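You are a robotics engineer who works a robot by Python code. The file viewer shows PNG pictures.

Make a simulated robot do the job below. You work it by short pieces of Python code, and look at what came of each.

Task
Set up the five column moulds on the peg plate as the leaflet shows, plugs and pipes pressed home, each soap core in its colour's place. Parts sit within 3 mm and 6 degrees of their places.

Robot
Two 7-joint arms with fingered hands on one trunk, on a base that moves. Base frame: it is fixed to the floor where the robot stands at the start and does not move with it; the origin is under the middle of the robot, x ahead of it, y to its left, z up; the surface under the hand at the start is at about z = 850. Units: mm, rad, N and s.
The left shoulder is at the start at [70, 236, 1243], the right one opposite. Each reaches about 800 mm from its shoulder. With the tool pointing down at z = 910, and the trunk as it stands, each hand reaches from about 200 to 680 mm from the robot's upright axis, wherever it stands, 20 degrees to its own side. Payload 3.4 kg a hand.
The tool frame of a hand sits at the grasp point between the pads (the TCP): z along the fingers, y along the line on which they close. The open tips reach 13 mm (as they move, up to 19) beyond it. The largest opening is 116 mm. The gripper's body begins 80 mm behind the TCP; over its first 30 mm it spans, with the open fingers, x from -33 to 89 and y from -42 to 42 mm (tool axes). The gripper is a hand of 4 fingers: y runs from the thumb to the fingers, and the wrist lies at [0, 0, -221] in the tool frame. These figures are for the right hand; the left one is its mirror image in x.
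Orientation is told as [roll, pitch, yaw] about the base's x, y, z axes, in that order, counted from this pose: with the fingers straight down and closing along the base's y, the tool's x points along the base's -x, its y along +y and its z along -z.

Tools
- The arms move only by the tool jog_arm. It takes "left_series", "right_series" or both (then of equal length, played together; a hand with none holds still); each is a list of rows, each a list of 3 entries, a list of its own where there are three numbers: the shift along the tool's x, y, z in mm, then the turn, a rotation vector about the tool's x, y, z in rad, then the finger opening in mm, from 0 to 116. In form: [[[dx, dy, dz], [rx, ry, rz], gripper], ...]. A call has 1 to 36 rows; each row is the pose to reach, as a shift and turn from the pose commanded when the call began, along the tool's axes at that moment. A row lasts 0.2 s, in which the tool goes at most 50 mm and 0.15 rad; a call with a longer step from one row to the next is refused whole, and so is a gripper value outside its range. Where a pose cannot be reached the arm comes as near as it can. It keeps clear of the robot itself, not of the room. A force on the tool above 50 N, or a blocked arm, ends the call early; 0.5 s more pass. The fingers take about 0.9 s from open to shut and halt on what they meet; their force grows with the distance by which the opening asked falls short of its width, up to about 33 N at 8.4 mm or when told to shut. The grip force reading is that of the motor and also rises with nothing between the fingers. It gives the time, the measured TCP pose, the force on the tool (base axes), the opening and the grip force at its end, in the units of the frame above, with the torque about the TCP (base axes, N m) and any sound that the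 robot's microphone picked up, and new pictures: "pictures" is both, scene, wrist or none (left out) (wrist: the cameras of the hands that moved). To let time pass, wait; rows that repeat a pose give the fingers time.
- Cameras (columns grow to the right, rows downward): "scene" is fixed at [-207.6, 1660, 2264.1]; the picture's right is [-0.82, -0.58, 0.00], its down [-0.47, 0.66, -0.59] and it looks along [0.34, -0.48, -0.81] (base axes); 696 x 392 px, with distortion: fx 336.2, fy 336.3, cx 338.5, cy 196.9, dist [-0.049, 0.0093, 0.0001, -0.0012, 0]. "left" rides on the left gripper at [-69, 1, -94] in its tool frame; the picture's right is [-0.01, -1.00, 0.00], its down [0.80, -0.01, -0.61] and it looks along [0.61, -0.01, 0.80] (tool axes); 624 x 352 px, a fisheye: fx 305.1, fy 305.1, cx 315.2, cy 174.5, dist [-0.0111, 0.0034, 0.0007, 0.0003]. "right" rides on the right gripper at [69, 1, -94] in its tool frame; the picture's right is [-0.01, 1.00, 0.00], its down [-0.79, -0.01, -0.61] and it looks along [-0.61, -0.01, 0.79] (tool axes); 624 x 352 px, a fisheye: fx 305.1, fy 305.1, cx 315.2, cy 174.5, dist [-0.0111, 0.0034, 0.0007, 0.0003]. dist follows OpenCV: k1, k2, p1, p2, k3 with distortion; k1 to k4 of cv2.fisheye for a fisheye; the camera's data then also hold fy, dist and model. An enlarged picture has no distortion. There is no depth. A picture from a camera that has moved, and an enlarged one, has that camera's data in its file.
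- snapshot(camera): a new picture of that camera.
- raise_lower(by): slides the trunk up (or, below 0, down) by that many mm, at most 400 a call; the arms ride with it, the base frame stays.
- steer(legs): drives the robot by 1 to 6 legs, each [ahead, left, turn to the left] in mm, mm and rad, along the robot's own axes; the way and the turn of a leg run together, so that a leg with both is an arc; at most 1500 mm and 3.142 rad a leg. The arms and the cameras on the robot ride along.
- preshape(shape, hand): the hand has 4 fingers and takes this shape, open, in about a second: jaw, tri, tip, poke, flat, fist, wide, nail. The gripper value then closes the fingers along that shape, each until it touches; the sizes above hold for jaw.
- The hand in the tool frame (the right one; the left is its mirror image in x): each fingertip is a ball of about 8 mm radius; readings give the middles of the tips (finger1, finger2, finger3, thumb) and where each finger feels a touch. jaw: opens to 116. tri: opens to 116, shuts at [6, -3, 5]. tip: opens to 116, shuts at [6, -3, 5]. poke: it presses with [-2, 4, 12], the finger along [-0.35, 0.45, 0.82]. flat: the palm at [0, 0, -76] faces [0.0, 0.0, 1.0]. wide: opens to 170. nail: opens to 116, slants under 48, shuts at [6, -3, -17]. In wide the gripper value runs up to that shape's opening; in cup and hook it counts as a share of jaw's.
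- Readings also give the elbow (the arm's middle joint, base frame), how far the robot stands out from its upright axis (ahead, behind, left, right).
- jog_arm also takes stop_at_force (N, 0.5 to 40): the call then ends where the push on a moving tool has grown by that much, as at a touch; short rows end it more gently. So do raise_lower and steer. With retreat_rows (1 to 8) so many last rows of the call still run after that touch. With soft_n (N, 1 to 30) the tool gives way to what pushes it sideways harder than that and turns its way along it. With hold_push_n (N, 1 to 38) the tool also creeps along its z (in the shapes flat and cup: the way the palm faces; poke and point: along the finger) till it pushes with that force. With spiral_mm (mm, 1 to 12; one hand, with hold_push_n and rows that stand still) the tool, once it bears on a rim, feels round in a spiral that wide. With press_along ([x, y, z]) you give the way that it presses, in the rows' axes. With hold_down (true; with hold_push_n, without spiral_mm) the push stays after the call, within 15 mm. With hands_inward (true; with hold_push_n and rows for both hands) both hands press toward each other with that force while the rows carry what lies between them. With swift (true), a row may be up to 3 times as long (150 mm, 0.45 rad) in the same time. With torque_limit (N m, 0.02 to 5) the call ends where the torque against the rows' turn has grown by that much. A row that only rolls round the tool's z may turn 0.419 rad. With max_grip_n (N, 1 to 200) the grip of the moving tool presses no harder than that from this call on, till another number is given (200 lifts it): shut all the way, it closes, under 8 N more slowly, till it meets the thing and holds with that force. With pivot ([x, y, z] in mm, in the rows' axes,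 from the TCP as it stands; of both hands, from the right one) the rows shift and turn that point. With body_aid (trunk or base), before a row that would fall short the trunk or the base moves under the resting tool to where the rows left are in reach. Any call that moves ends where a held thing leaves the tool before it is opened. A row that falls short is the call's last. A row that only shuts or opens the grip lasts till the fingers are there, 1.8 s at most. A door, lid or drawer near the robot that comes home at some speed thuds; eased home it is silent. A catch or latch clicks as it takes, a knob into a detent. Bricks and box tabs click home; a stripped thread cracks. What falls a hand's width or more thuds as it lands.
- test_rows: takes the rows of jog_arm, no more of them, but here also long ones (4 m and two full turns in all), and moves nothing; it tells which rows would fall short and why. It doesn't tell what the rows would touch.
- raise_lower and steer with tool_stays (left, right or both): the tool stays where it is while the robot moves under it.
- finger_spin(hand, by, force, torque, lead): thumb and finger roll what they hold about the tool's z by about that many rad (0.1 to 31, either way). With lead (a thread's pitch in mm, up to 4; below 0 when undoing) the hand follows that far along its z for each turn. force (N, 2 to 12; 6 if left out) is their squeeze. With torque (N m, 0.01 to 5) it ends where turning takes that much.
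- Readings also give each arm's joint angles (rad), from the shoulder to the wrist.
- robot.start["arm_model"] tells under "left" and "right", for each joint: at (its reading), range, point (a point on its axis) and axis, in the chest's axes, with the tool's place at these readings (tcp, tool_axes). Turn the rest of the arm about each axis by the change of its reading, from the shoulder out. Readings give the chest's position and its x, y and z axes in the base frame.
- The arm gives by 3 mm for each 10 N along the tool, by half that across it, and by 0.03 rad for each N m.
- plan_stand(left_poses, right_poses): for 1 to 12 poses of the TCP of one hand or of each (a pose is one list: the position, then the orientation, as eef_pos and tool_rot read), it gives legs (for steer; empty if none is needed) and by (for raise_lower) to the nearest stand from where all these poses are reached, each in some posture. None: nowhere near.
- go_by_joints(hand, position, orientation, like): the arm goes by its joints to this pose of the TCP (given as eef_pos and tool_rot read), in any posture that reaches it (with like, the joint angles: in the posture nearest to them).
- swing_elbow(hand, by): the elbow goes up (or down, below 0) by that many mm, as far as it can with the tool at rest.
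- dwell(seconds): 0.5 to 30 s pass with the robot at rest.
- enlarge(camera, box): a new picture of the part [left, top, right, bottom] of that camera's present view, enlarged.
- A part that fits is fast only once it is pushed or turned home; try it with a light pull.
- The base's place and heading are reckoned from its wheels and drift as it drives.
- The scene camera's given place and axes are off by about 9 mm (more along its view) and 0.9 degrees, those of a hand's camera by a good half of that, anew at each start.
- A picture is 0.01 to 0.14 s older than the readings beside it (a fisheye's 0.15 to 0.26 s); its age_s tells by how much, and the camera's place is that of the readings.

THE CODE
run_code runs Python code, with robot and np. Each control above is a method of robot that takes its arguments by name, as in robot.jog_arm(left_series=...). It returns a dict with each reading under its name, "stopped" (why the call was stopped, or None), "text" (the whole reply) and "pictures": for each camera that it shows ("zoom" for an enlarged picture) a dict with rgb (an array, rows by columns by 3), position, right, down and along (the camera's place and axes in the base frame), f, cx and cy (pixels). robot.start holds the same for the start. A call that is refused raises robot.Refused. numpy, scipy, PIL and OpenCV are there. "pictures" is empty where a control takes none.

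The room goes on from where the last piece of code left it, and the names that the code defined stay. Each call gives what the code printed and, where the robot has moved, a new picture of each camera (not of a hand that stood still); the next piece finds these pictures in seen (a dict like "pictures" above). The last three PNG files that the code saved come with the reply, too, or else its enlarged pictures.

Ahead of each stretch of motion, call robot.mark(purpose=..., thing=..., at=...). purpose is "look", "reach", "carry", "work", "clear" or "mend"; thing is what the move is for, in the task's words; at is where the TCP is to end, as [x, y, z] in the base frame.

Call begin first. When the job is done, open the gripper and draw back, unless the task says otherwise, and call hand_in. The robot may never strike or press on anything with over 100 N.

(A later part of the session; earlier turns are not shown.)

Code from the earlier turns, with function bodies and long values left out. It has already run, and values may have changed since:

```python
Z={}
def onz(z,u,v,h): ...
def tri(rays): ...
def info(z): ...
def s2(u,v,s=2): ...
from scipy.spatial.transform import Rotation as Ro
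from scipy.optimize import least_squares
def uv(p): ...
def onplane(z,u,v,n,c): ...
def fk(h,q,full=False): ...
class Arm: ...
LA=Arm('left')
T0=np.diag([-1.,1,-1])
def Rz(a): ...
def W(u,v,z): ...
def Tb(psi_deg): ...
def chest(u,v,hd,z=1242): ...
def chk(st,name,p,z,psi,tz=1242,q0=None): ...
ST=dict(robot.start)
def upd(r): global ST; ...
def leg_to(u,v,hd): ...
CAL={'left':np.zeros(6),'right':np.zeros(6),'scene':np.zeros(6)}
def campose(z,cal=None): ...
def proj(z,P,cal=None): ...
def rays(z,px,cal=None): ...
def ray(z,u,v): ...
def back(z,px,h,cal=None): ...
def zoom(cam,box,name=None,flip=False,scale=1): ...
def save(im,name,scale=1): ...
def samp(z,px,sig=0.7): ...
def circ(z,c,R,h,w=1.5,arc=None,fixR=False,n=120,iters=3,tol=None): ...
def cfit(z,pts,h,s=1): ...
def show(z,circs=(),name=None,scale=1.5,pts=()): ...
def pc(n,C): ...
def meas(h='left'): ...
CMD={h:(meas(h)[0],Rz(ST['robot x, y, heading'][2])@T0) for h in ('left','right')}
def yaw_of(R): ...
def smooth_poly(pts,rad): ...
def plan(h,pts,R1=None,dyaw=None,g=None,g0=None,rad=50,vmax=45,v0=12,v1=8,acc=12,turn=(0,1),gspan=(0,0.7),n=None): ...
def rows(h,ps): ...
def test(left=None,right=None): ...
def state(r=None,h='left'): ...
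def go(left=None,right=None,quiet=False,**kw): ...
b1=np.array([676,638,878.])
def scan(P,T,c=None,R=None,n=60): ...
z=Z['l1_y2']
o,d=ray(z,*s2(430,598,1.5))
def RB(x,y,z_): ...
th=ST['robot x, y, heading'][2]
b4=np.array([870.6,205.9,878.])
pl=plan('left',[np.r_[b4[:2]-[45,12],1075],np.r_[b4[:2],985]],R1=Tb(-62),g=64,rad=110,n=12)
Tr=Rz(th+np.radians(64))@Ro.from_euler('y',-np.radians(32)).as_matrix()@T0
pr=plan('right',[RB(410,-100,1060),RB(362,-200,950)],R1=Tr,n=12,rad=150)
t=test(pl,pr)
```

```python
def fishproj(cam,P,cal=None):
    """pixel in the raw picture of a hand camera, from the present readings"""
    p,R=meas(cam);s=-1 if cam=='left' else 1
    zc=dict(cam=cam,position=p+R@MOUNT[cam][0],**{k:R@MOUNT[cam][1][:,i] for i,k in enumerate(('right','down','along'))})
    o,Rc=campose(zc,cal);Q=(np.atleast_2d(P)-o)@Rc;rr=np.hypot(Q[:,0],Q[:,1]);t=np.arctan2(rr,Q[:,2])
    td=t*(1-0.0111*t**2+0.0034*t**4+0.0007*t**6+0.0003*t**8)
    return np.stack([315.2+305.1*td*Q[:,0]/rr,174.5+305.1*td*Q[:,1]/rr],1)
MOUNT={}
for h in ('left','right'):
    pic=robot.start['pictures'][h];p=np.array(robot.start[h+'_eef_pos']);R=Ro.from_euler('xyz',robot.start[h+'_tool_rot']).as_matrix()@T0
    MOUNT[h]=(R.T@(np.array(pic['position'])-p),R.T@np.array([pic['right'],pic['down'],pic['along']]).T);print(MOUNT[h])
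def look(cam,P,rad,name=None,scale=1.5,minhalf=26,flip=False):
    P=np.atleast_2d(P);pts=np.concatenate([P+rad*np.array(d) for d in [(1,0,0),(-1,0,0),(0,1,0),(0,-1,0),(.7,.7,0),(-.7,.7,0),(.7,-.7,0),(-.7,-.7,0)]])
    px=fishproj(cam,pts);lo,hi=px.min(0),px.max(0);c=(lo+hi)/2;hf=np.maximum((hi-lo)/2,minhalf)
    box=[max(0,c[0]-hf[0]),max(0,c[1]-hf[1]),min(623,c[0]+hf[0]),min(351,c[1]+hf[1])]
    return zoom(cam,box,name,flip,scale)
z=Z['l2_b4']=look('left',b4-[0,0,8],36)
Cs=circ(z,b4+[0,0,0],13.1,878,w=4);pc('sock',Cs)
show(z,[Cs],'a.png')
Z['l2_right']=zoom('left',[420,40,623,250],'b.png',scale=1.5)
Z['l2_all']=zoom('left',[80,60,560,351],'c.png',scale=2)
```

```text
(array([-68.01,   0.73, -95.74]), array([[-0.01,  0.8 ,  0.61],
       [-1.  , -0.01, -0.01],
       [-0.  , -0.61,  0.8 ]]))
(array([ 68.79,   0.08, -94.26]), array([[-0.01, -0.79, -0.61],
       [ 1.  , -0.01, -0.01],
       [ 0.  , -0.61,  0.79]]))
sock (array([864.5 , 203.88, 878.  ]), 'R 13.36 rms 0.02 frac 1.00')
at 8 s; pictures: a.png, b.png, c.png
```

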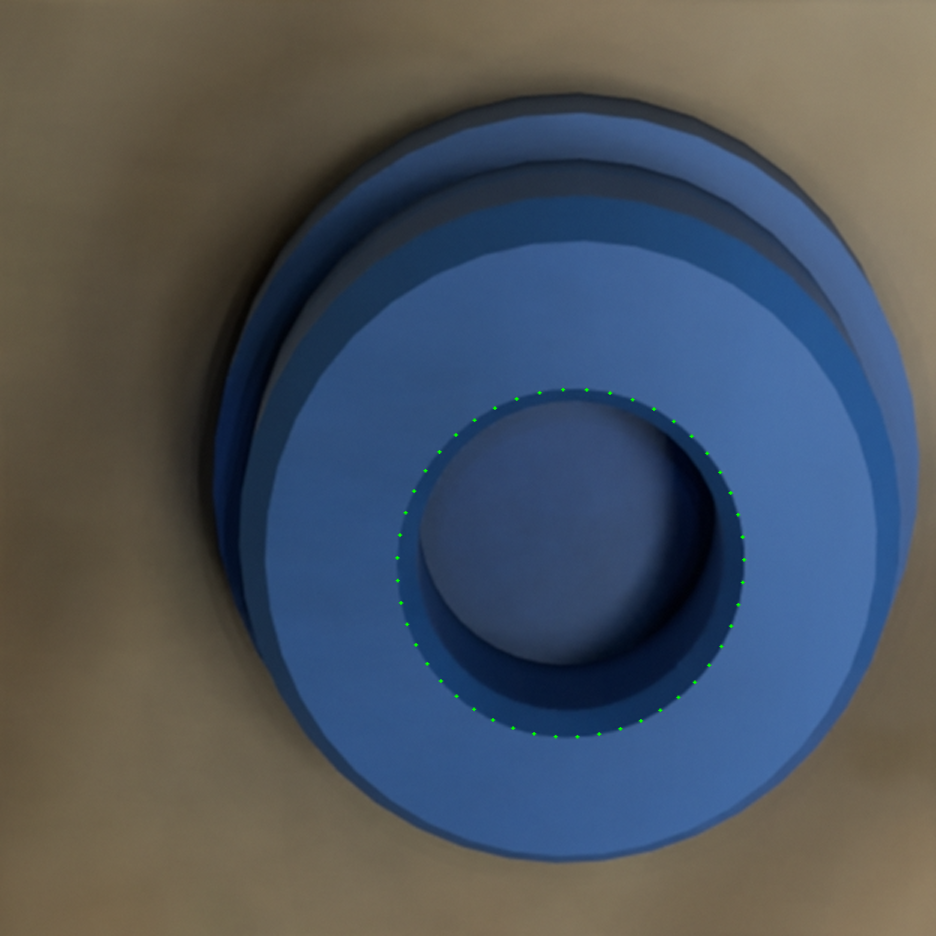

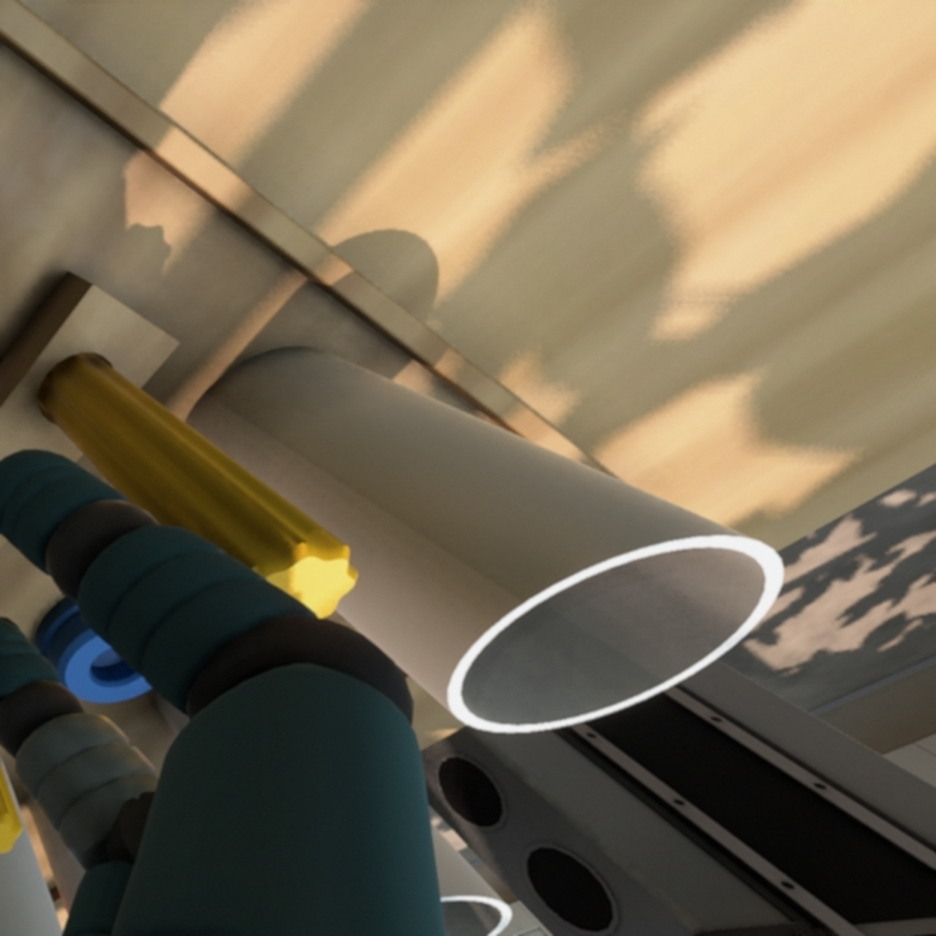

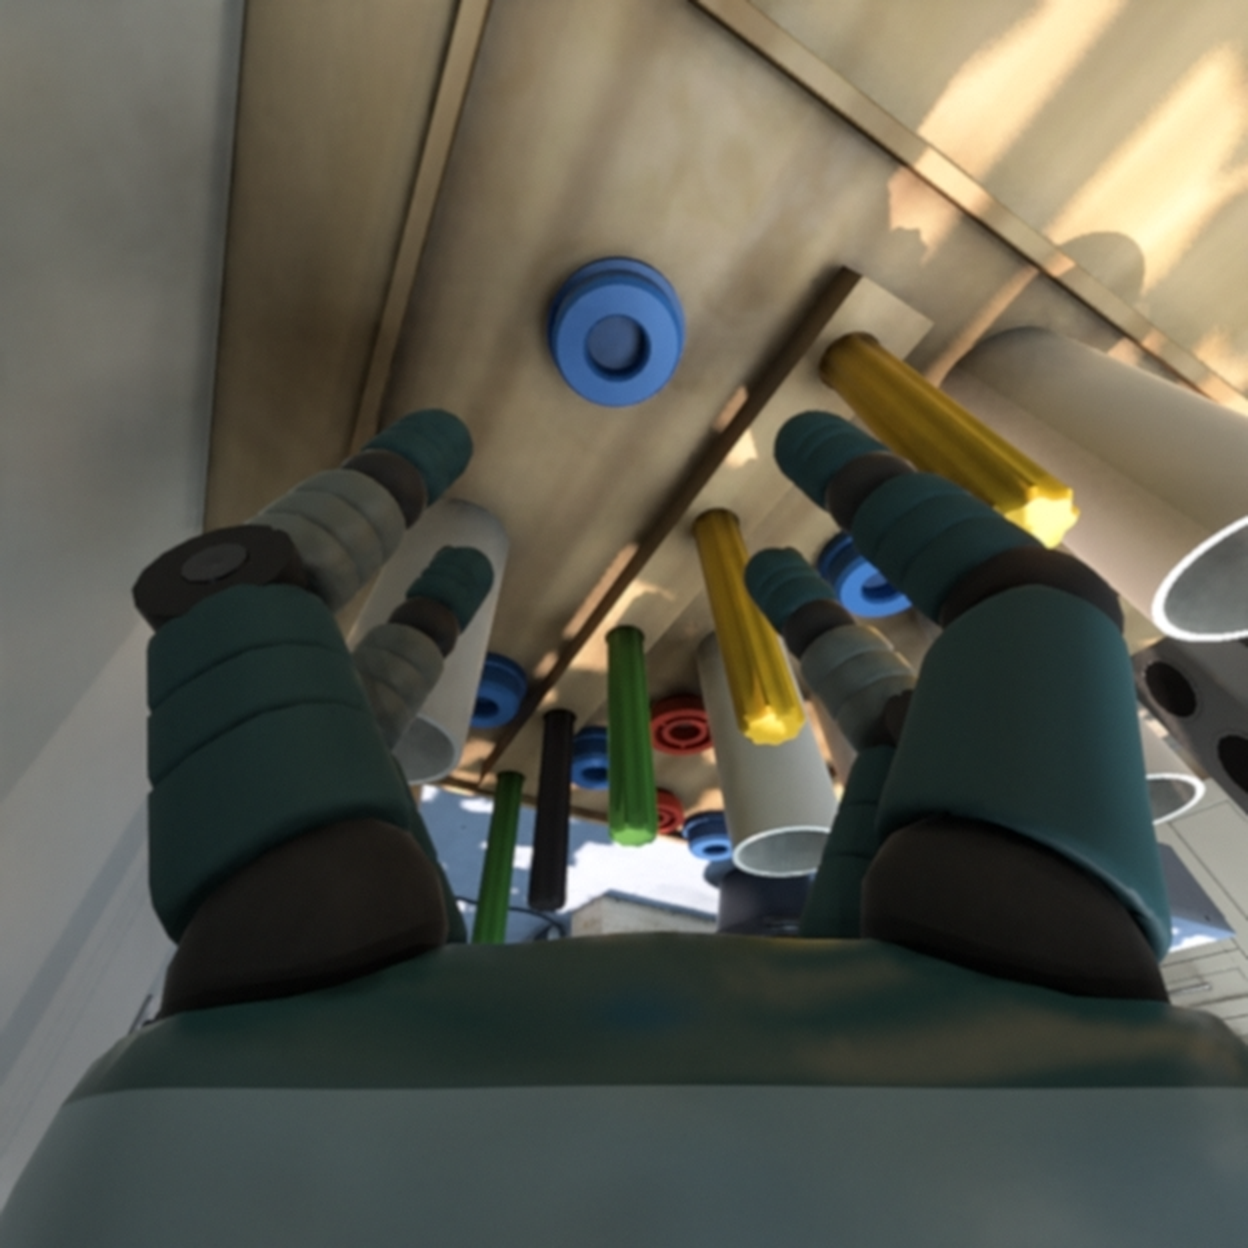

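```python
z=Z['l2_b4']
def mount_of(z):
    R=Ro.from_euler('xyz',z['rot']).as_matrix()@T0
    return R.T@(np.array(z['position'])-z['tcp']),R.T@np.array([z['right'],z['down'],z['along']]).T
m=mount_of(z);print(m[0],Ro.from_matrix(m[1]@MOUNT['left'][1].T).as_rotvec()*1000)
H=885
Cs=circ(z,back(z,proj(z,Cs['c']),H)[0],12.9,H,w=1);pc('sock',Cs)
Ct=circ(z,Cs['c'],22.7,H,w=1);pc('top',Ct)
o=campose(z)[0];c0=Cs['c'][:2]
def ring_from(z,c0,pts,s):
    px=np.array([s2(*p,s) for p in pts])
    f=lambda x:np.linalg.norm(back(z,px,x[1])[:,:2]-c0,axis=1)-x[0]
    r_=least_squares(f,[25,870]);return r_.x,r_.fun
for nm,pp in (('chamfer low',[(580,196),(240,545),(900,560),(565,862)]),('spigot foot',[(580,159),(420,203),(740,212)]),('flange top',[(580,113),(918,470),(214,470),(400,163),(760,172)]),
   ('flange foot',[(578,93),(420,133),(730,135)]),('sock wall top',[(570,401),(570,709),(716,545),(421,545)]),('sock floor',[(565,665),(470,628),(660,630),(425,560)])):
    print(nm,*ring_from(z,c0,pp,1.5))
# finger outline in the tool frame
z=Z['l2_all'];P,R=meas();
def totool(z,px,x):
    o,d=ray(z,*px);o=R.T@(o-P);d=R.T@d;return o+d*(x-o[0])/d[0]
for nm,p,x in (('tipL',(432,448),-19),('tipR',(815,448),-19),('tipL far',(462,578),19),('tipR far',(776,578),19),('knuckle L out',(134,590),-22),('L prox out',(150,880),-22),('knuckle R out',(1122,620),-22),('R prox out',(1170,940),-22),('L in',(352,650),-19),('R in',(925,650),-19)):
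    print(nm,totool(z,s2(*p),x))
print(ST['left_fingertips'])
z=Z['l2_right']
c,R_=cfit(z,[(447,700),(520,732),(783,575),(720,535),(560,590),(680,685)],975,1.5);print('p1',c,R_)
for h in (975,980,985):
    print(h,cfit(z,[(447,700),(520,732),(783,575),(720,535),(560,590),(680,685)],h,1.5),cfit(Z['l1_p1'],[(410,364),(252,520),(520,756),(664,605),(600,450)],h,1.5))
print('y2 top',tri([ray(z,*s2(312,585,1.5)),ray(Z['l1_y2'],*s2(430,598,1.5))]))
print('rack corner',tri([ray(z,*s2(179,343,1.5)),ray(Z['l1_y2'],*s2(848,449,1.5))]),tri([ray(z,*s2(91,285,1.5)),ray(Z['l1_y2'],*s2(690,324,1.5))]))
```

```text
[-70.01   1.46 -95.35] [-0.37  1.6   1.71]
sock (array([865.2, 201.6, 885. ]), 'R 12.90 rms 0.01 frac 1.00')
top (array([865.19, 201.61, 885.  ]), 'R 22.70 rms 0.02 frac 0.74')
chamfer low [ 24.87 881.67] [-0.01 -0.1   0.15 -0.04]
spigot foot [ 24.5  868.46] [ 0.12 -0.18  0.06]
flange top [ 27.74 869.63] [ 0.16  0.04 -0.04 -0.15 -0.01]
flange foot [ 27.96 863.44] [ 0.15 -0.21  0.06]
sock wall top [ 11.29 883.01] [ 0.22  0.19 -0.29 -0.12]
sock floor [ 11.42 873.84] [ 0.02 -0.12  0.06  0.03]
tipL [-19.    35.56  -2.53]
tipR [-19.   -42.46  -1.76]
tipL far [19.   36.02 -0.26]
tipR far [ 19.   -42.99   0.16]
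knuckle L out [-22.    62.48 -46.57]
L prox out [-22.    37.54 -79.57]
knuckle R out [-22.   -63.83 -51.28]
R prox out [-22.   -41.55 -83.44]
L in [-19.    32.04 -53.88]
R in [-19.   -39.12 -53.62]
[[-19.4, 40.4, 5.4], [19.1, 40.2, 5.0], [19.6, -40.0, 4.9], [-18.4, -40.2, 5.6]]
p1 [678.94 195.76 975.  ] 29.582711740482697
975 (array([678.94, 195.76, 975.  ]), np.float64(29.582711740482697)) (array([693.63, 196.56, 975.  ]), np.float64(28.731940936109794))
980 (array([688.68, 193.02, 980.  ]), np.float64(28.18201516185112)) (array([692.69, 193.98, 980.  ]), np.float64(28.126037500082077))
985 (array([698.43, 190.28, 985.  ]), np.float64(26.781318583240118)) (array([691.75, 191.4 , 985.  ]), np.float64(27.5201340640635))
y2 top (array([774.38, 187.47, 989.79]), [1.7099101891182866, 1.7099101891182262])
rack corner (array([749.96, 170.2 , 880.46]), [0.5717044747161324, 0.5717044747161688]) (array([784.91, 160.4 , 880.75]), [0.3835460496328469, 0.38354604963294986])
at 8 s; pictures: none, as the robot has not moved
```

```python
Z['tipL']=zoom('left',[170,90,290,250],'a.png',scale=2)
Z['tipR']=zoom('left',[370,90,490,250],'b.png',scale=2)
Z['r2_pegs']=zoom('right',[150,160,410,230],'c.png',True,2)
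```

```text
at 8 s; pictures: a.png, b.png, c.png
```

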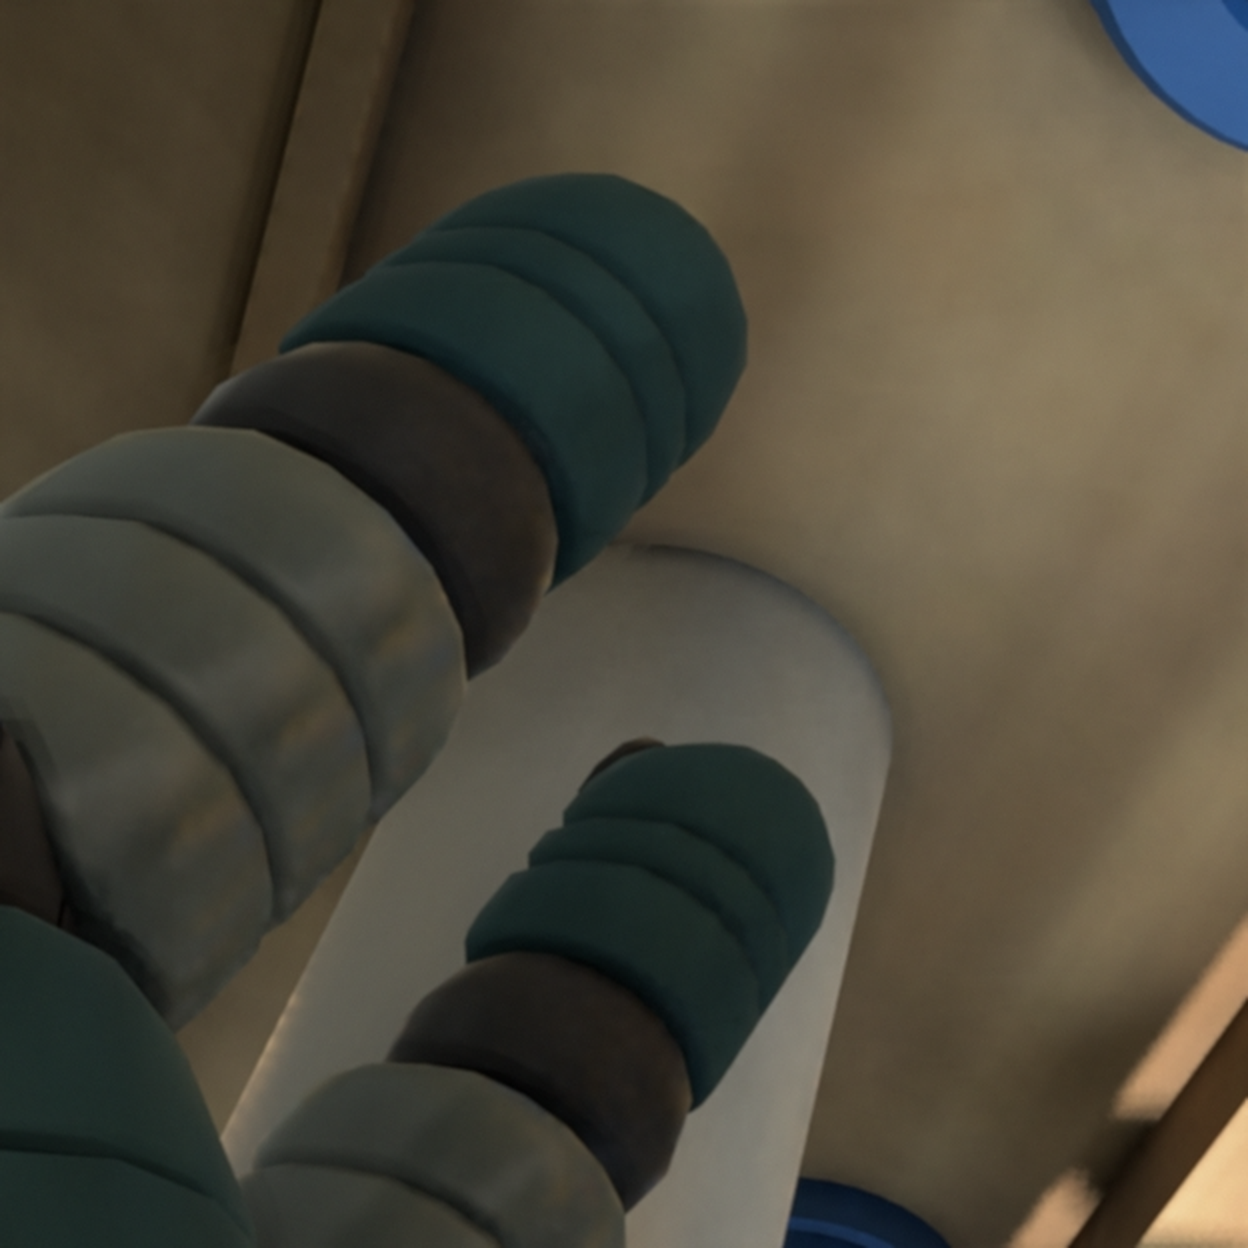

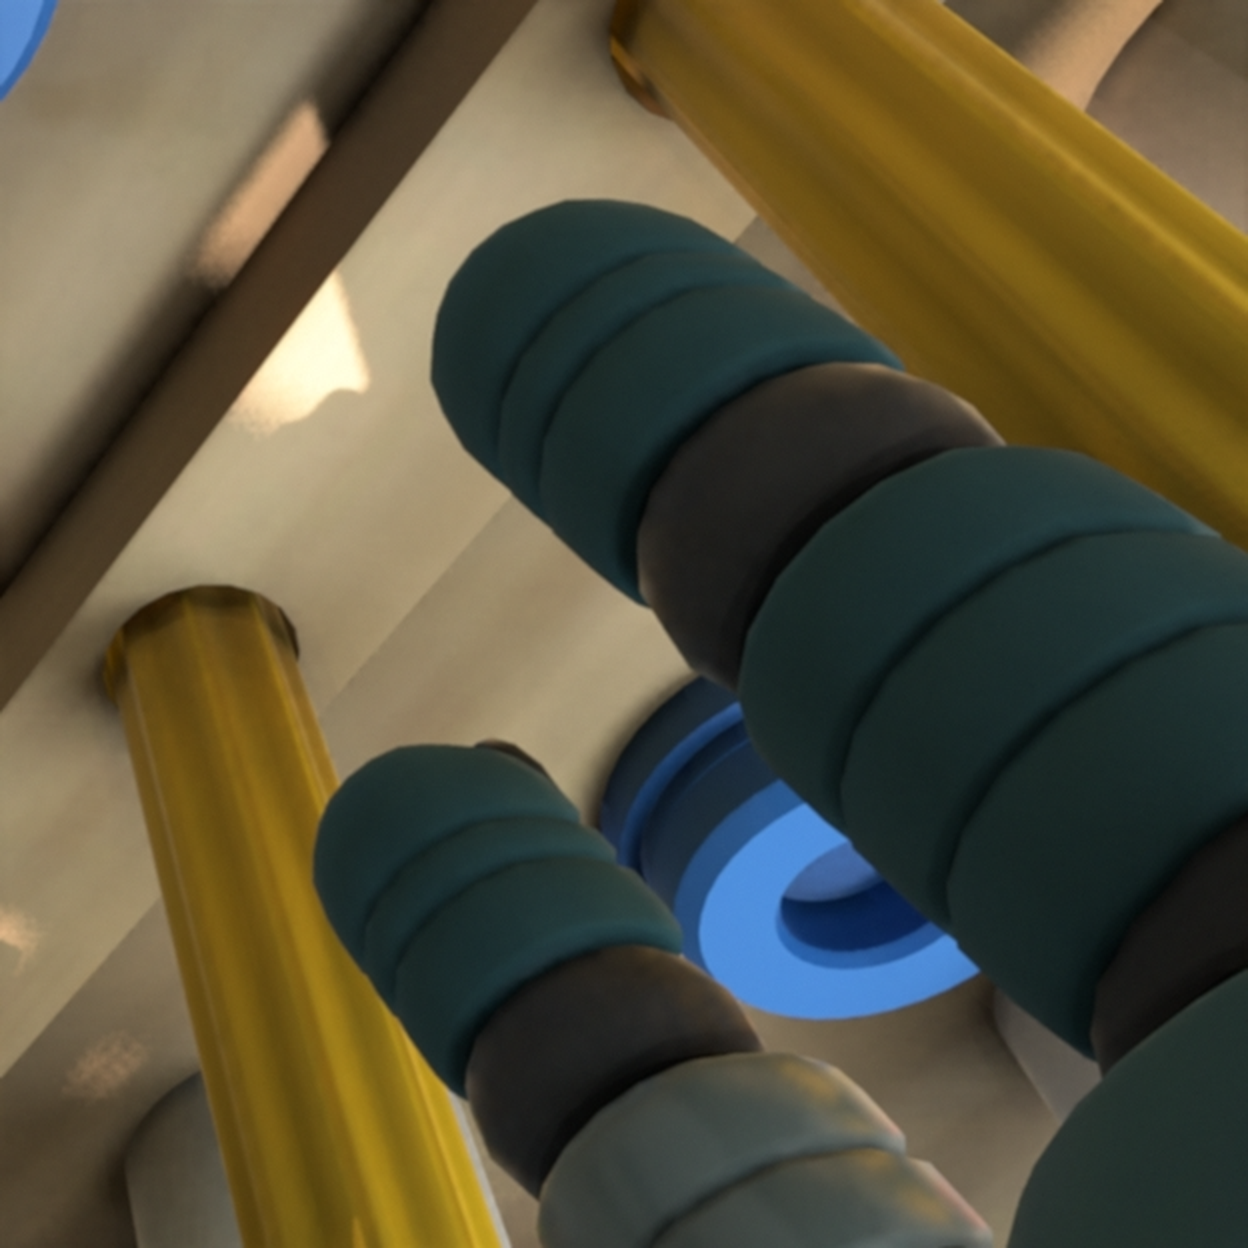

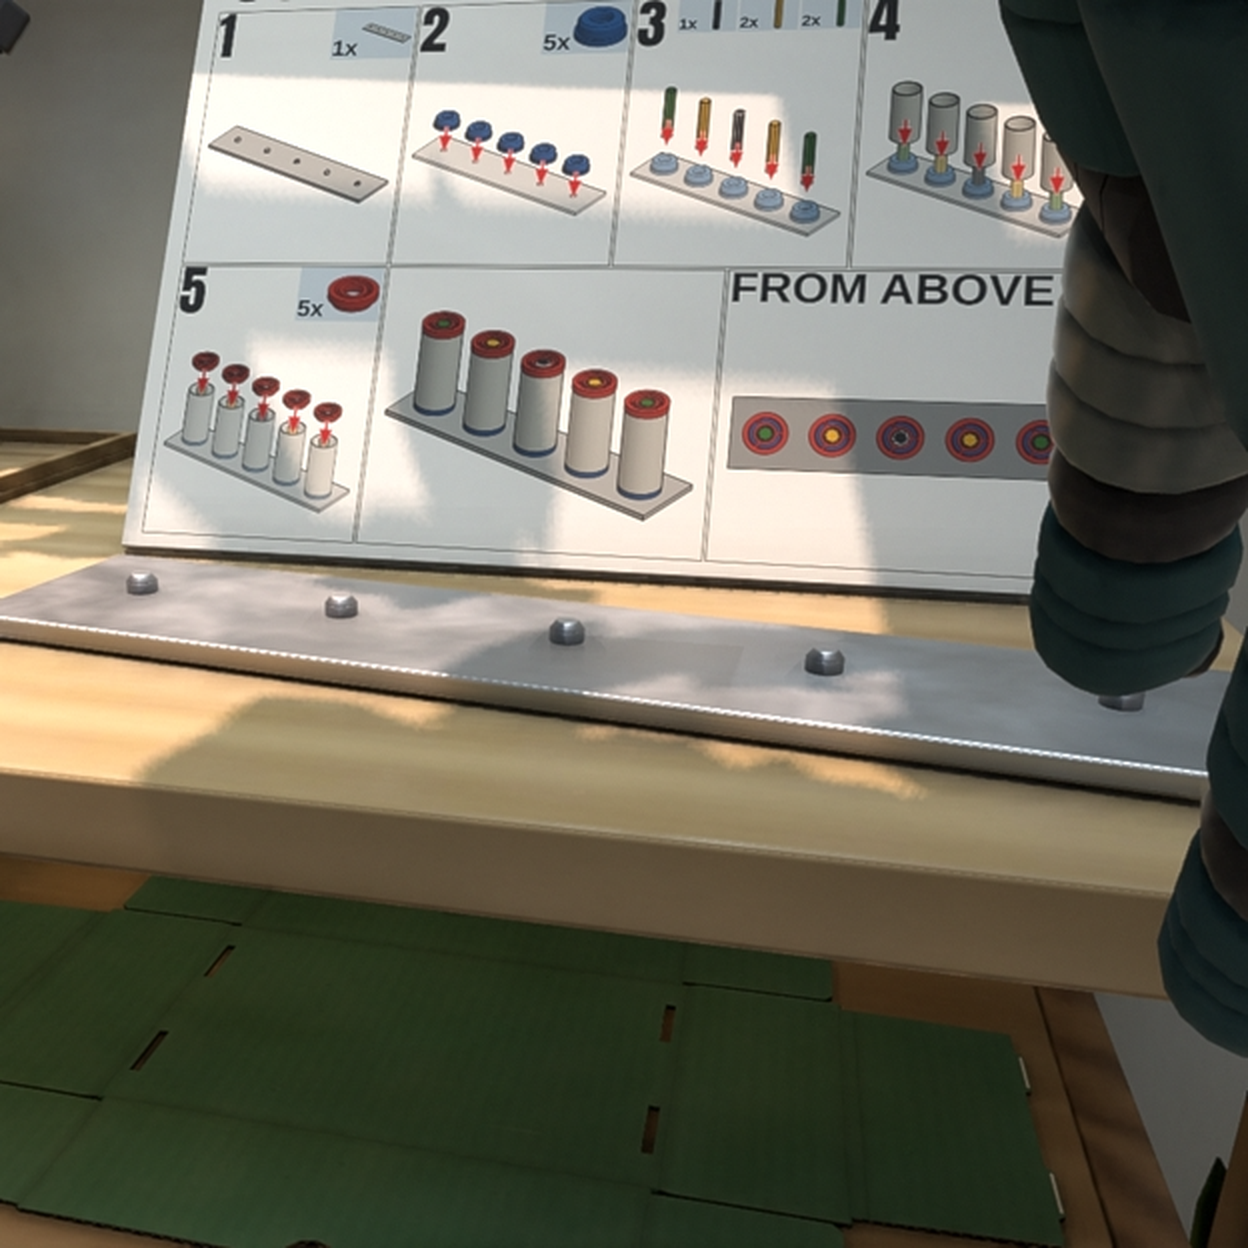

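```python
TIPOBS=[('tipL',[-19,40.3,5.2],[(520,186),(565,174),(615,174),(680,205),(725,260),(747,320),(745,365),(720,420)]),
('tipL',[19,40.2,5.2],[(680,745),(745,744),(790,772),(820,815),(834,860),(828,895)]),
('tipR',[-19,-40.2,5.2],[(690,222),(630,201),(575,200),(510,225),(465,265),(437,320),(431,375),(455,425)]),
('tipR',[19,-40.1,5.2],[(450,745),(400,746),(355,772),(325,812),(314,855),(320,890)])]
Mt=np.array([-69,1,-95.]);MR=Ro.from_matrix([MOUNT['left'][1],mount_of(Z['l2_b4'])[1]]).mean().as_matrix()
def tipres(cal,rb):
    o=Mt+MR@cal[:3];Rc=MR@Ro.from_rotvec(cal[3:]).as_matrix();out=[]
    for k,c,pp in TIPOBS:
        z=Z[k];px=np.array([s2(*p) for p in pp]);d=np.stack([(px[:,0]-z['cx'])/z['f'],(px[:,1]-z['cy'])/z['f'],np.ones(len(px))],1)@Rc.T;d/=np.linalg.norm(d,axis=1)[:,None]
        out+=list(np.linalg.norm(np.cross(np.array(c)-o,d),axis=1)-rb)
    return np.array(out)
for rb in (None,8,8.5):
    f=lambda x:np.r_[tipres(x[:6],rb or x[6])/0.3,x[:3]/4,x[3:6]/0.007]
    s=least_squares(f,np.r_[np.zeros(6),8]);print(rb,s.x[:3],s.x[3:6]*1000,s.x[6],'tool offset',MR@s.x[:3],'rms',tipres(s.x[:6],rb or s.x[6]).std())
```

```text
None [-4.18 -3.89 -0.32] [-0.72 -0.52  1.22] 7.7701245374699575 tool offset [-3.26  4.2   2.12] rms 0.12784521428053386
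8 [-4.08 -4.49  0.29] [-3.4  -1.03  1.12] 8.0 tool offset [-3.37  4.1   2.96] rms 0.15436574017303858
8.5 [-3.88 -5.85  1.65] [-9.7  -2.05  0.81] 8.0 tool offset [-3.62  3.9   4.87] rms 0.30224100503341655
at 8 s; pictures: none, as the robot has not moved
```

```python
OBS=[]   # (zoom, feature, radius class, height class, edge pixels)
PTS=[]
def addc(C,feat,rcl,hcl):
    if C is None: return
    px=C['px'][np.linspace(0,len(C['px'])-1,10).round().astype(int)]
    OBS.append(dict(z=C['z'],feat=feat,rcl=rcl,hcl=hcl,px=px,c=C['c'].copy(),R=C['R']))
def vkey(z): return tuple(np.round(z['position'],1))
PRI={}
def BA(verbose=True,sv=0.5,sr=0.001):
    global FE,RC,HC,VW
    feats=sorted({o['feat'] for o in OBS});rc=sorted({o['rcl'] for o in OBS});hc=sorted({o['hcl'] for o in OBS});pf=sorted({o['feat'] for o in PTS})
    views=sorted({vkey(o['z']) for o in OBS+PTS})
    x0=list(CAL['left']);ix={}
    for f in feats: ix['f',f]=len(x0);x0+=list([o for o in OBS if o['feat']==f][-1]['c'][:2])
    for f in rc: ix['r',f]=len(x0);x0.append([o for o in OBS if o['rcl']==f][-1]['R'])
    for f in hc: ix['h',f]=len(x0);x0.append([o for o in OBS if o['hcl']==f][-1]['c'][2])
    for f in pf: ix['p',f]=len(x0);x0+=list([o for o in PTS if o['feat']==f][-1]['c'])
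    for v in views: ix['v',v]=len(x0);x0+=[0]*6
    for o in OBS+PTS:
        z=o['z'];o['o'],o['Rc']=campose(z,np.zeros(6));px=np.atleast_2d(o['px'])
        o['d']=np.stack([(px[:,0]-z['cx'])/z['f'],(px[:,1]-z['cy'])/z['f'],np.ones(len(px))],1);o['v']=vkey(z)
    def res(x,split=False):
        out=[];Rv={v:Ro.from_rotvec(x[3:6]+x[ix['v',v]+3:ix['v',v]+6]).as_matrix() for v in views}
        for o in OBS+PTS:
            i=ix['v',o['v']];oo=o['o']+o['Rc']@(x[:3]+x[i:i+3]);d=o['d']@(o['Rc']@Rv[o['v']]).T
            if 'rcl' in o:
                h=x[ix['h',o['hcl']]];P=oo+d*((h-oo[2])/d[:,2])[:,None];c=x[ix['f',o['feat']]:][:2];dist=np.linalg.norm(P.mean(0)-oo)
                out.append((np.linalg.norm(P[:,:2]-c,axis=1)-x[ix['r',o['rcl']]])/(0.2*max(1,dist/200)*max(1,dist/abs(h-oo[2])/1.3)))
            else:
                d=d[0]/np.linalg.norm(d[0]);out.append(np.cross(x[ix['p',o['feat']]:][:3]-oo,d)/0.5)
        if split: return out
        out+=[x[:3]/4,x[3:6]/0.007,tipres(x[:6],7.9)/0.8]+[x[ix['v',v]:][:6]/np.array([sv]*3+[sr]*3) for v in views]
        for k,(val,sg) in PRI.items():
            if k in ix: out.append([(x[ix[k]]-val)/sg])
        return np.concatenate(out)
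    s=least_squares(res,np.array(x0,float),loss='soft_l1',f_scale=2,x_scale='jac',max_nfev=15);x=s.x
    CAL['left']=x[:6].copy();FE={f:x[ix['f',f]:][:2] for f in feats};FE.update({f:x[ix['p',f]:][:3] for f in pf});RC={f:x[ix['r',f]] for f in rc};HC={f:x[ix['h',f]] for f in hc};VW={v:x[ix['v',v]:][:6] for v in views}
    if verbose:
        sd=np.sqrt(np.diag(np.linalg.pinv(s.jac.T@s.jac)))
        print('cal',x[:3],x[3:6]*1000,'sd',sd[:3],sd[3:6]*1000,'tool off',MR@x[:3],'cost',round(s.cost,1))
        print({k:round(float(v),2) for k,v in RC.items()},{k:round(float(v),1) for k,v in HC.items()})
        print({k:v.round(1).tolist() for k,v in FE.items()})
        print('view shifts',np.array([np.r_[v[:3],v[3:]*1000] for v in VW.values()]).std(0))
        bad=[(o['feat'],round(float(np.sqrt((e**2).mean())),1)) for o,e in zip(OBS+PTS,res(x,True)) if np.sqrt((e**2).mean())>1.5]
        if bad: print('poor',bad)
def fit_pts(z,pts,h,s=1.5,w=0.8,**kw):
    c,R=cfit(z,pts,h,s);return circ(z,c,R,h,w=w,**kw)
addc(fit_pts(Z['l1_y2'],[(197,315),(235,278),(300,315),(332,385),(295,418)],882),'b4','sock','plug_tray')
addc(Cs,'b4','sock','plug_tray')
addc(fit_pts(Z['l1_p1'],[(410,364),(252,520),(520,756),(664,605),(600,450)],978),'p1','pipe','pipe_tray')
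C=fit_pts(Z['l2_right'],[(447,700),(520,732),(783,575),(720,535),(560,590),(680,685)],978);pc('p1',C);addc(C,'p1','pipe','pipe_tray')
addc(fit_pts(Z['l1_r1'],[(190,510),(468,252),(746,510),(470,766)],876),'r1','cap','cap_tray')
C=fit_pts(Z['l1_p1'],[(395,795),(430,753),(515,810),(470,862),(410,835)],882);pc('b5',C);addc(C,'b5','sock','plug_tray')
for f,a,b in (('rackA',(179,343),(848,449)),('rackB',(91,285),(690,324))):
    c=tri([ray(Z['l2_right'],*s2(*a,1.5)),ray(Z['l1_y2'],*s2(*b,1.5))])[0]
    PTS.append(dict(z=Z['l2_right'],feat=f,px=np.array(s2(*a,1.5)),c=c));PTS.append(dict(z=Z['l1_y2'],feat=f,px=np.array(s2(*b,1.5)),c=c))
BA()
```

```text
p1 (array([686.36, 193.78, 978.  ]), 'R 29.01 rms 0.15 frac 0.70')
b5 (array([701.09, 298.55, 882.  ]), 'R 13.03 rms 0.07 frac 0.96')
cal [-3.31 -3.45  1.18] [ 1.77 -2.52  4.17] sd [0.43 0.58 0.74] [4.27 2.86 3.02] tool off [-2.01  3.32  3.04] cost 20.7
{'cap': 29.25, 'pipe': 28.06, 'sock': 12.94} {'cap_tray': 872.8, 'pipe_tray': 977.8, 'plug_tray': 881.1}
{'b4': [868.0, 201.2], 'b5': [702.9, 295.6], 'p1': [694.5, 192.4], 'r1': [587.8, 224.5], 'rackA': [751.9, 169.7, 876.1], 'rackB': [787.0, 159.7, 876.2]}
view shifts [0.59 0.09 0.07 0.2  0.75 0.23]
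at 8 s; pictures: none, as the robot has not moved
```

```python
def bias(h='left'):
    P,R=meas(h);return P-CMD[h][0],R@CMD[h][1].T
def to(P,psi=None,via=(),h='left',comp=True,**kw):
    b,Rb=bias(h) if comp else (np.zeros(3),np.eye(3))
    R1=None
    if psi is not None: R1=Rb.T@Tb(psi)
    return plan(h,[np.array(v,float)-b for v in via]+[np.array(P,float)-b],R1=R1,**kw)
pl=to(np.r_[FE['b4'],879],psi=-62,via=[np.r_[FE['b4'],930]],v1=6)
print(len(pl),test(pl).split('\n')[0])
r=go(pl)
z=Z['l3_b4']=look('left',np.r_[FE['b4'],876],40)
C=circ(z,np.r_[FE['b4'],881],12.94,881.1,w=2.5);pc('sock',C);show(z,[C],'a.png')
```

```text
5 every row is in reach
t 9.2 tcp [867.9 201.1 879.1] uv [770. 448.] yawb -62.2 meas-cmd [-1.45  0.67  0.7 ] [4.53 2.91 4.12] F [-0.1, 0.6, -0.2] M [0.02, 0.01, 0.0] w 63.7 gf 0.1
  q [0.438, 1.374, -0.682, 1.255, 1.47, -1.29, 1.136] elbow [ 520.  604. 1188.] chest z 1244.3
    {"left joints allow a turn about the tool's z of": [4.014, -1.745]}
sock (array([868.97, 200.3 , 881.1 ]), 'R 14.10 rms 0.15 frac 0.43')
at 9 s; pictures: scene, left, a.png
```

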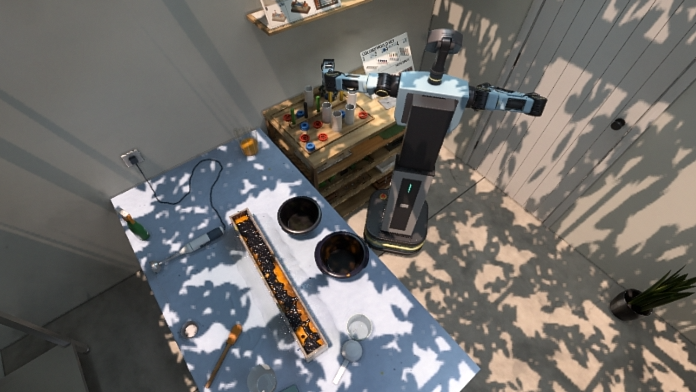

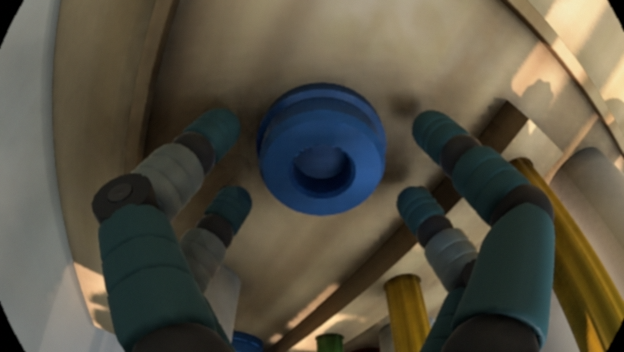

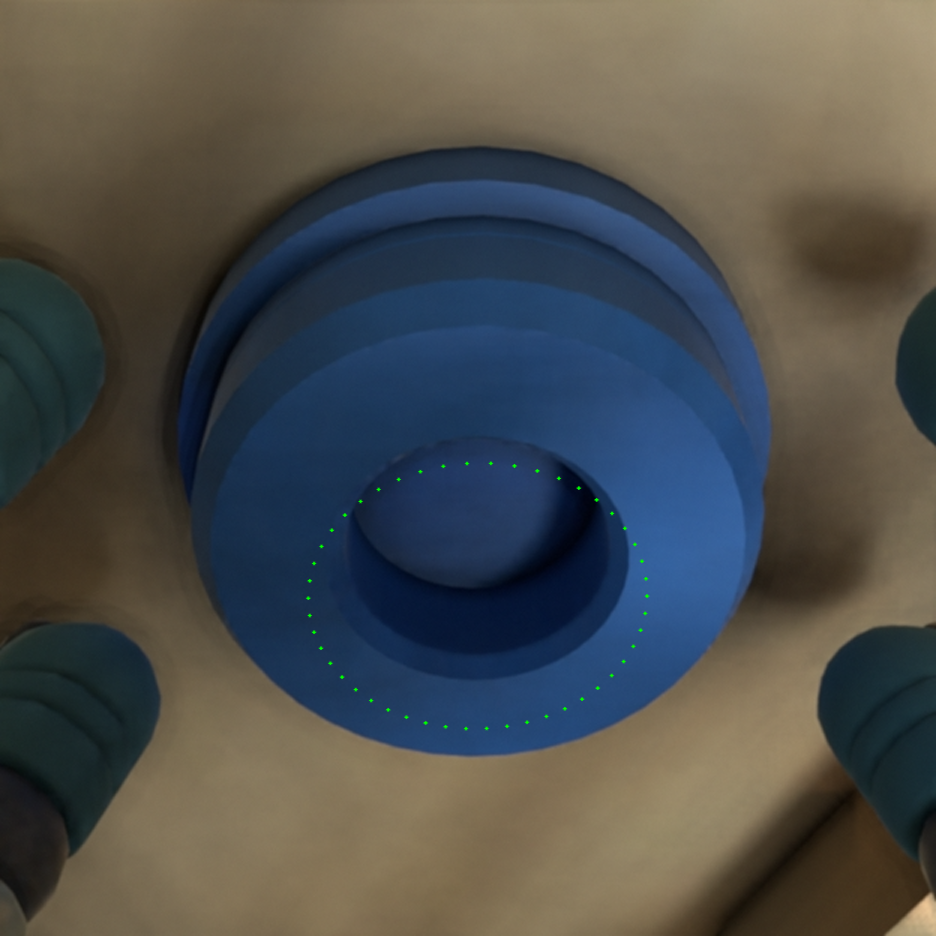

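```python
print(z['position'],z['tcp'],mount_of(z)[0],z['age_s'])
C=fit_pts(z,[(330,560),(480,437),(628,560),(478,679)],881.1);pc('sock',C)
C2=circ(z,C['c'],C['R']*22.7/12.9,881.1,w=0.8);pc('top',C2)
z2=look('left',np.r_[FE['b4'],876],40);C3=circ(z2,C['c'],C['R'],881.1,w=1);pc('again',C3);print(z2['position'])
addc(C,'b4','sock','plug_tray');BA()
```

```text
[881.5 132.6 972.9] [867.9 201.1 879.1] [-69.83   0.71 -93.8 ] 0.208
sock (array([869.82, 196.28, 881.1 ]), 'R 12.33 rms 0.05 frac 0.78')
top (array([869.82, 196.24, 881.1 ]), 'R 21.65 rms 0.05 frac 0.92')
again (array([869.82, 196.28, 881.1 ]), 'R 12.33 rms 0.06 frac 0.80')
[881.5 132.6 972.9]
cal [-3.29 -3.49  1.02] [ 3.53 -3.73  9.76] sd [0.43 0.53 0.72] [3.88 2.81 3.26] tool off [-2.14  3.3   2.93] cost 32.0
{'cap': 29.34, 'pipe': 28.2, 'sock': 12.85} {'cap_tray': 871.5, 'pipe_tray': 975.9, 'plug_tray': 879.7}
{'b4': [869.5, 198.2], 'b5': [704.3, 293.9], 'p1': [695.6, 191.4], 'r1': [588.3, 223.5], 'rackA': [752.9, 167.5, 874.2], 'rackB': [788.0, 157.2, 874.5]}
view shifts [1.02 0.99 0.68 2.14 0.61 0.76]
at 9 s; pictures: 050_zoom.png
```

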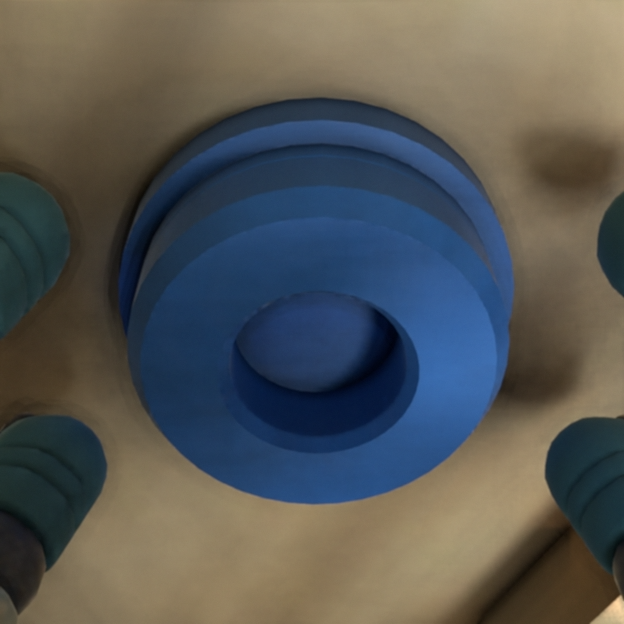

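```python
r=upd(robot.dwell(seconds=0.5));state(r)
z2=look('left',np.r_[FE['b4'],876],40);print(z2['position'],z2['age_s'])
CALsave=CAL['left'].copy()
for zz in (z,z2):
    C3=circ(zz,back(zz,proj(zz,np.r_[FE['b4'],879.7]),879.7)[0],21.9,879.7,w=2);pc('top',C3)
    pc('sock',circ(zz,C3['c'],C3['R']*12.9/22.7,879.7,w=0.7))
show(z2,[C3],'a.png')
```

```text
t 9.7 tcp [868.  201.  879.1] uv [770. 448.] yawb -62.2 meas-cmd [-1.35  0.57  0.7 ] [4.53 2.91 4.12] F [-0.3, 0.1, 0.2] M [0.05, 0.06, 0.0] w 63.7 gf 0.1
  q [0.438, 1.374, -0.682, 1.257, 1.47, -1.288, 1.138] elbow [ 521.  604. 1190.] chest z 1244.2
    {'left_mean force': [0.1, -0.39, -0.13], 'right_mean force': [0.16, 0.18, -0.12]}
[881.5 132.6 973. ] 0.216
top (array([869.74, 196.99, 879.7 ]), 'R 21.97 rms 0.06 frac 0.91')
sock (array([869.73, 197.05, 879.7 ]), 'R 12.51 rms 0.06 frac 0.78')
top (array([869.41, 198.17, 879.7 ]), 'R 22.39 rms 0.07 frac 0.93')
sock (array([869.4 , 198.24, 879.7 ]), 'R 12.73 rms 0.09 frac 0.83')
at 10 s; pictures: scene, a.png
```

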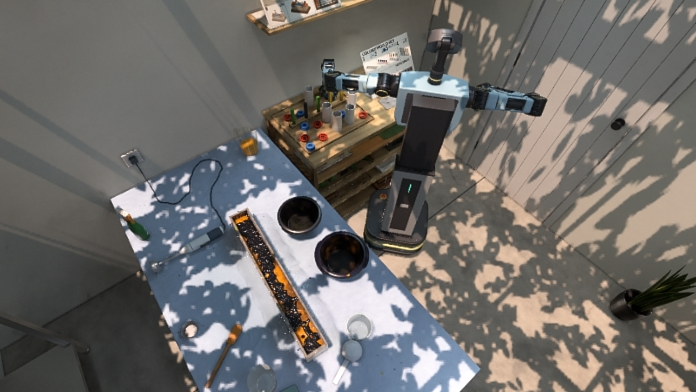

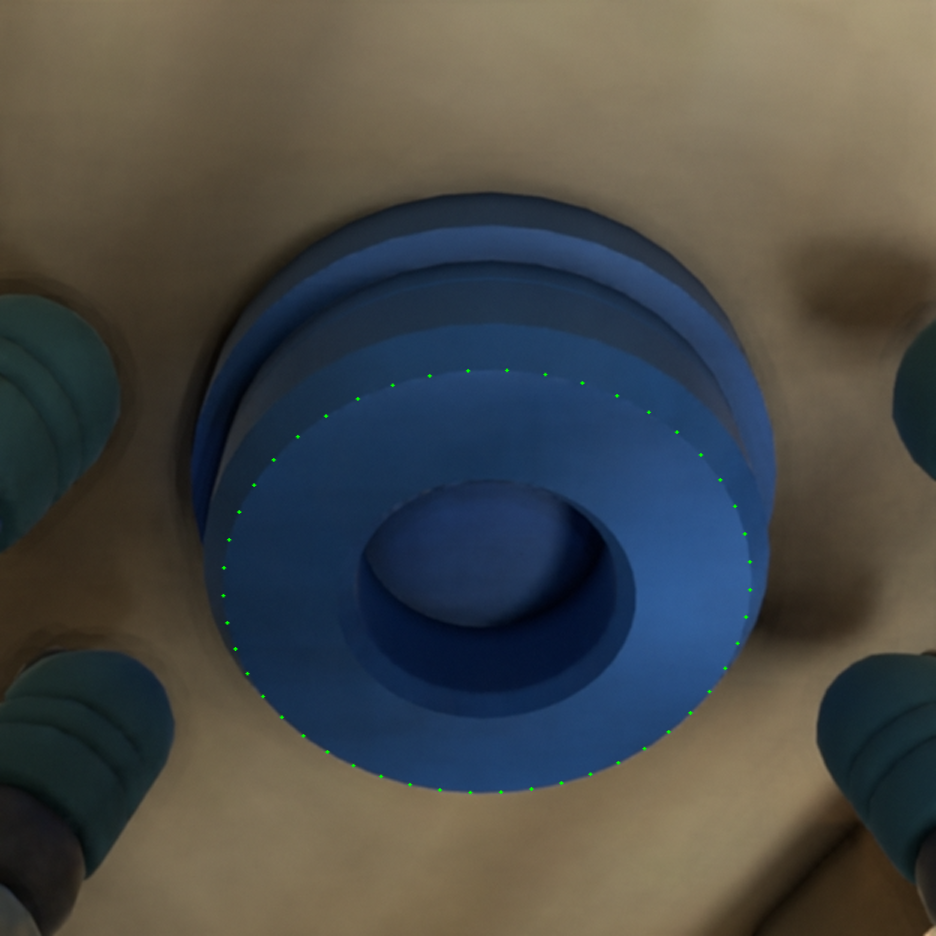

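```python
OBS.pop()
Z['l3_b4']=z2
addc(C3,'b4','ptop','plug_tray')
addc(circ(z2,C3['c'],C3['R']*12.9/22.7,879.7,w=0.7),'b4','sock','plug_tray')
addc(Ct,'b4','ptop','plug_tray')
lag=0.2*(W(771.12,453.56,985)-W(767.19,451.1,993.33))
for k in ('l2_b4','l2_right','l2_all'): Z[k]['position']=np.array(Z[k]['position'])-lag
BA(sv=0.7,sr=0.0015)
```

```text
cal [-3.99 -3.66  0.05] [ 2.44 -1.95  3.8 ] sd [0.44 0.5  0.68] [3.6  3.02 2.98] tool off [-2.85  4.    2.27] cost 16.2
{'cap': 27.91, 'pipe': 27.97, 'ptop': 22.76, 'sock': 12.92} {'cap_tray': 888.0, 'pipe_tray': 978.3, 'plug_tray': 881.6}
{'b4': [869.9, 199.5], 'b5': [705.0, 293.6], 'p1': [696.6, 190.8], 'r1': [592.8, 216.1], 'rackA': [753.9, 167.9, 876.7], 'rackB': [788.9, 157.9, 876.9]}
view shifts [0.76 1.23 1.15 0.66 1.31 0.81]
at 10 s; pictures: none, as the robot has not moved
```

```python
PRI['h','cap_tray']=(873,3)
def withR(C,Rtrue):
    """centre of a level circle from its known radius"""
    z=C['z'];h=C['c'][2]
    for _ in range(2):
        E=back(z,C['px'],h)[:,:2];x=np.linalg.lstsq(np.c_[2*E,np.ones(len(E))],(E**2).sum(1),rcond=None)[0]
        R=np.sqrt(x[2]+x[:2]@x[:2]);o=campose(z)[0];c=o+(np.r_[x[:2],h]-o)*Rtrue/R;h=c[2]
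    return c
def intool(z,P):
    o,Rc=campose(z,np.zeros(6));return Mt+MR@(Rc.T@(np.array(P)-o))
c=withR(C3,RC['ptop']);print(c,'in tool',intool(z2,c))
c=withR(Ct,RC['ptop']);print(c)
for v,s in VW.items(): print(v,s[:3],s[3:]*1000)
```

```text
[869.76 198.74 878.98] in tool [-1.59  1.67 -1.15]
[868.92 199.15 883.53]
(np.float64(648.9), np.float64(74.3), np.float64(1212.1)) [ 1.11 -0.36  0.16] [-0.01  1.6   1.21]
(np.float64(881.5), np.float64(132.6), np.float64(973.0)) [-0.31  2.03 -1.46] [-0.74 -0.07  0.02]
(np.float64(883.8), np.float64(137.7), np.float64(1082.3)) [-0.65 -0.74  1.34] [ 0.87 -1.62 -0.77]
at 10 s; pictures: none, as the robot has not moved
```

```python
Pc,Rc=CMD['left'];P1=Pc+Rc@np.array([-1.6,1.7,0.8])
r=go([(P1,Rc,56.),(P1,Rc,0.)]);print(r['text'])
z=look('left',meas()[0],40)
C=circ(z,meas()[0]+[0,0,2],22.7,meas()[0][2]+2,w=2);pc('top',C);c=withR(C,RC['ptop']);print(c,intool(z,c));show(z,[C],'a.png')
```

```text
t 11.5 tcp [871.2 200.3 879.7] uv [773. 448.] yawb -62.2 meas-cmd [-0.11  1.14  2.09] [4.53 2.91 4.12] F [-0.5, 0.0, -0.3] M [0.0, 0.03, 0.01] w 31.5 gf 33.1
  q [0.443, 1.365, -0.682, 1.243, 1.463, -1.292, 1.129] elbow [ 518.  603. 1186.] chest z 1244.2
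    {'left_touch': [[-15.9, 18.0, 4.0], [16.0, 18.1, 3.7], [16.2, -17.4, 4.5], [-17.3, -17.3, 2.8]], "left joints allow a turn about the tool's z of": [4.014, -1.745]}
clock: 11.5
left_eef_pos: [871.2, 200.3, 879.7]
left_tool_rot: [0.0, 0.0, -1.385]
left_wrist_force: [-0.5, 0.0, -0.3]
left_moment: [0.0, 0.03, 0.01]
left_grip_width: 31.5
left_finger_force: 33.1
left_shape: jaw
left_fingertips: [[-18.6, 22.7, 3.7], [18.5, 20.5, 4.0], [19.0, -20.5, 4.6], [-19.6, -21.0, 2.4]]
left_touch: [[-15.9, 18.0, 4.0], [16.0, 18.1, 3.7], [16.2, -17.4, 4.5], [-17.3, -17.3, 2.8]]
left_joint angles: [0.443, 1.365, -0.682, 1.243, 1.463, -1.292, 1.129]
left_elbow: [672.9, 423.4, 1186.5]
right_eef_pos: [134.5, -84.0, 952.3]
right_tool_rot: [-0.007, -0.554, -0.03]
right_wrist_force: [-0.3, 0.3, 0.2]
right_moment: [-0.01, 0.0, -0.01]
right_grip_width: 115.9
right_finger_force: 0.0
right_shape: jaw
right_fingertips: [[18.6, 65.9, 4.5], [-18.9, 65.8, 4.6], [-19.2, -66.3, 5.3], [18.9, -66.4, 5.1]]
right_joint angles: [1.07, 1.56, -1.484, 2.391, 1.433, -0.761, -1.908]
right_elbow: [-253.0, 32.6, 1229.3]
left joints allow a turn about the tool's z of: [4.014, -1.745]
trunk travel left (down, up): [-750.0, 190.0]
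robot x, y, heading: [169.2, 327.7, -1.146]
stands out: [499.0, 263.0, 652.0, 573.0]
chest position: [170.4, 325.5, 1244.2]
chest axes: [[0.412, -0.9112, -0.0017], [0.9112, 0.412, -0.0007], [0.0013, -0.0012, 1.0]]
top (array([870.66, 200.24, 881.7 ]), 'R 22.71 rms 0.14 frac 0.87')
[870.6  200.38 881.51] [-0.87  0.35 -2.81]
at 11 s; pictures: scene, left, a.png
```

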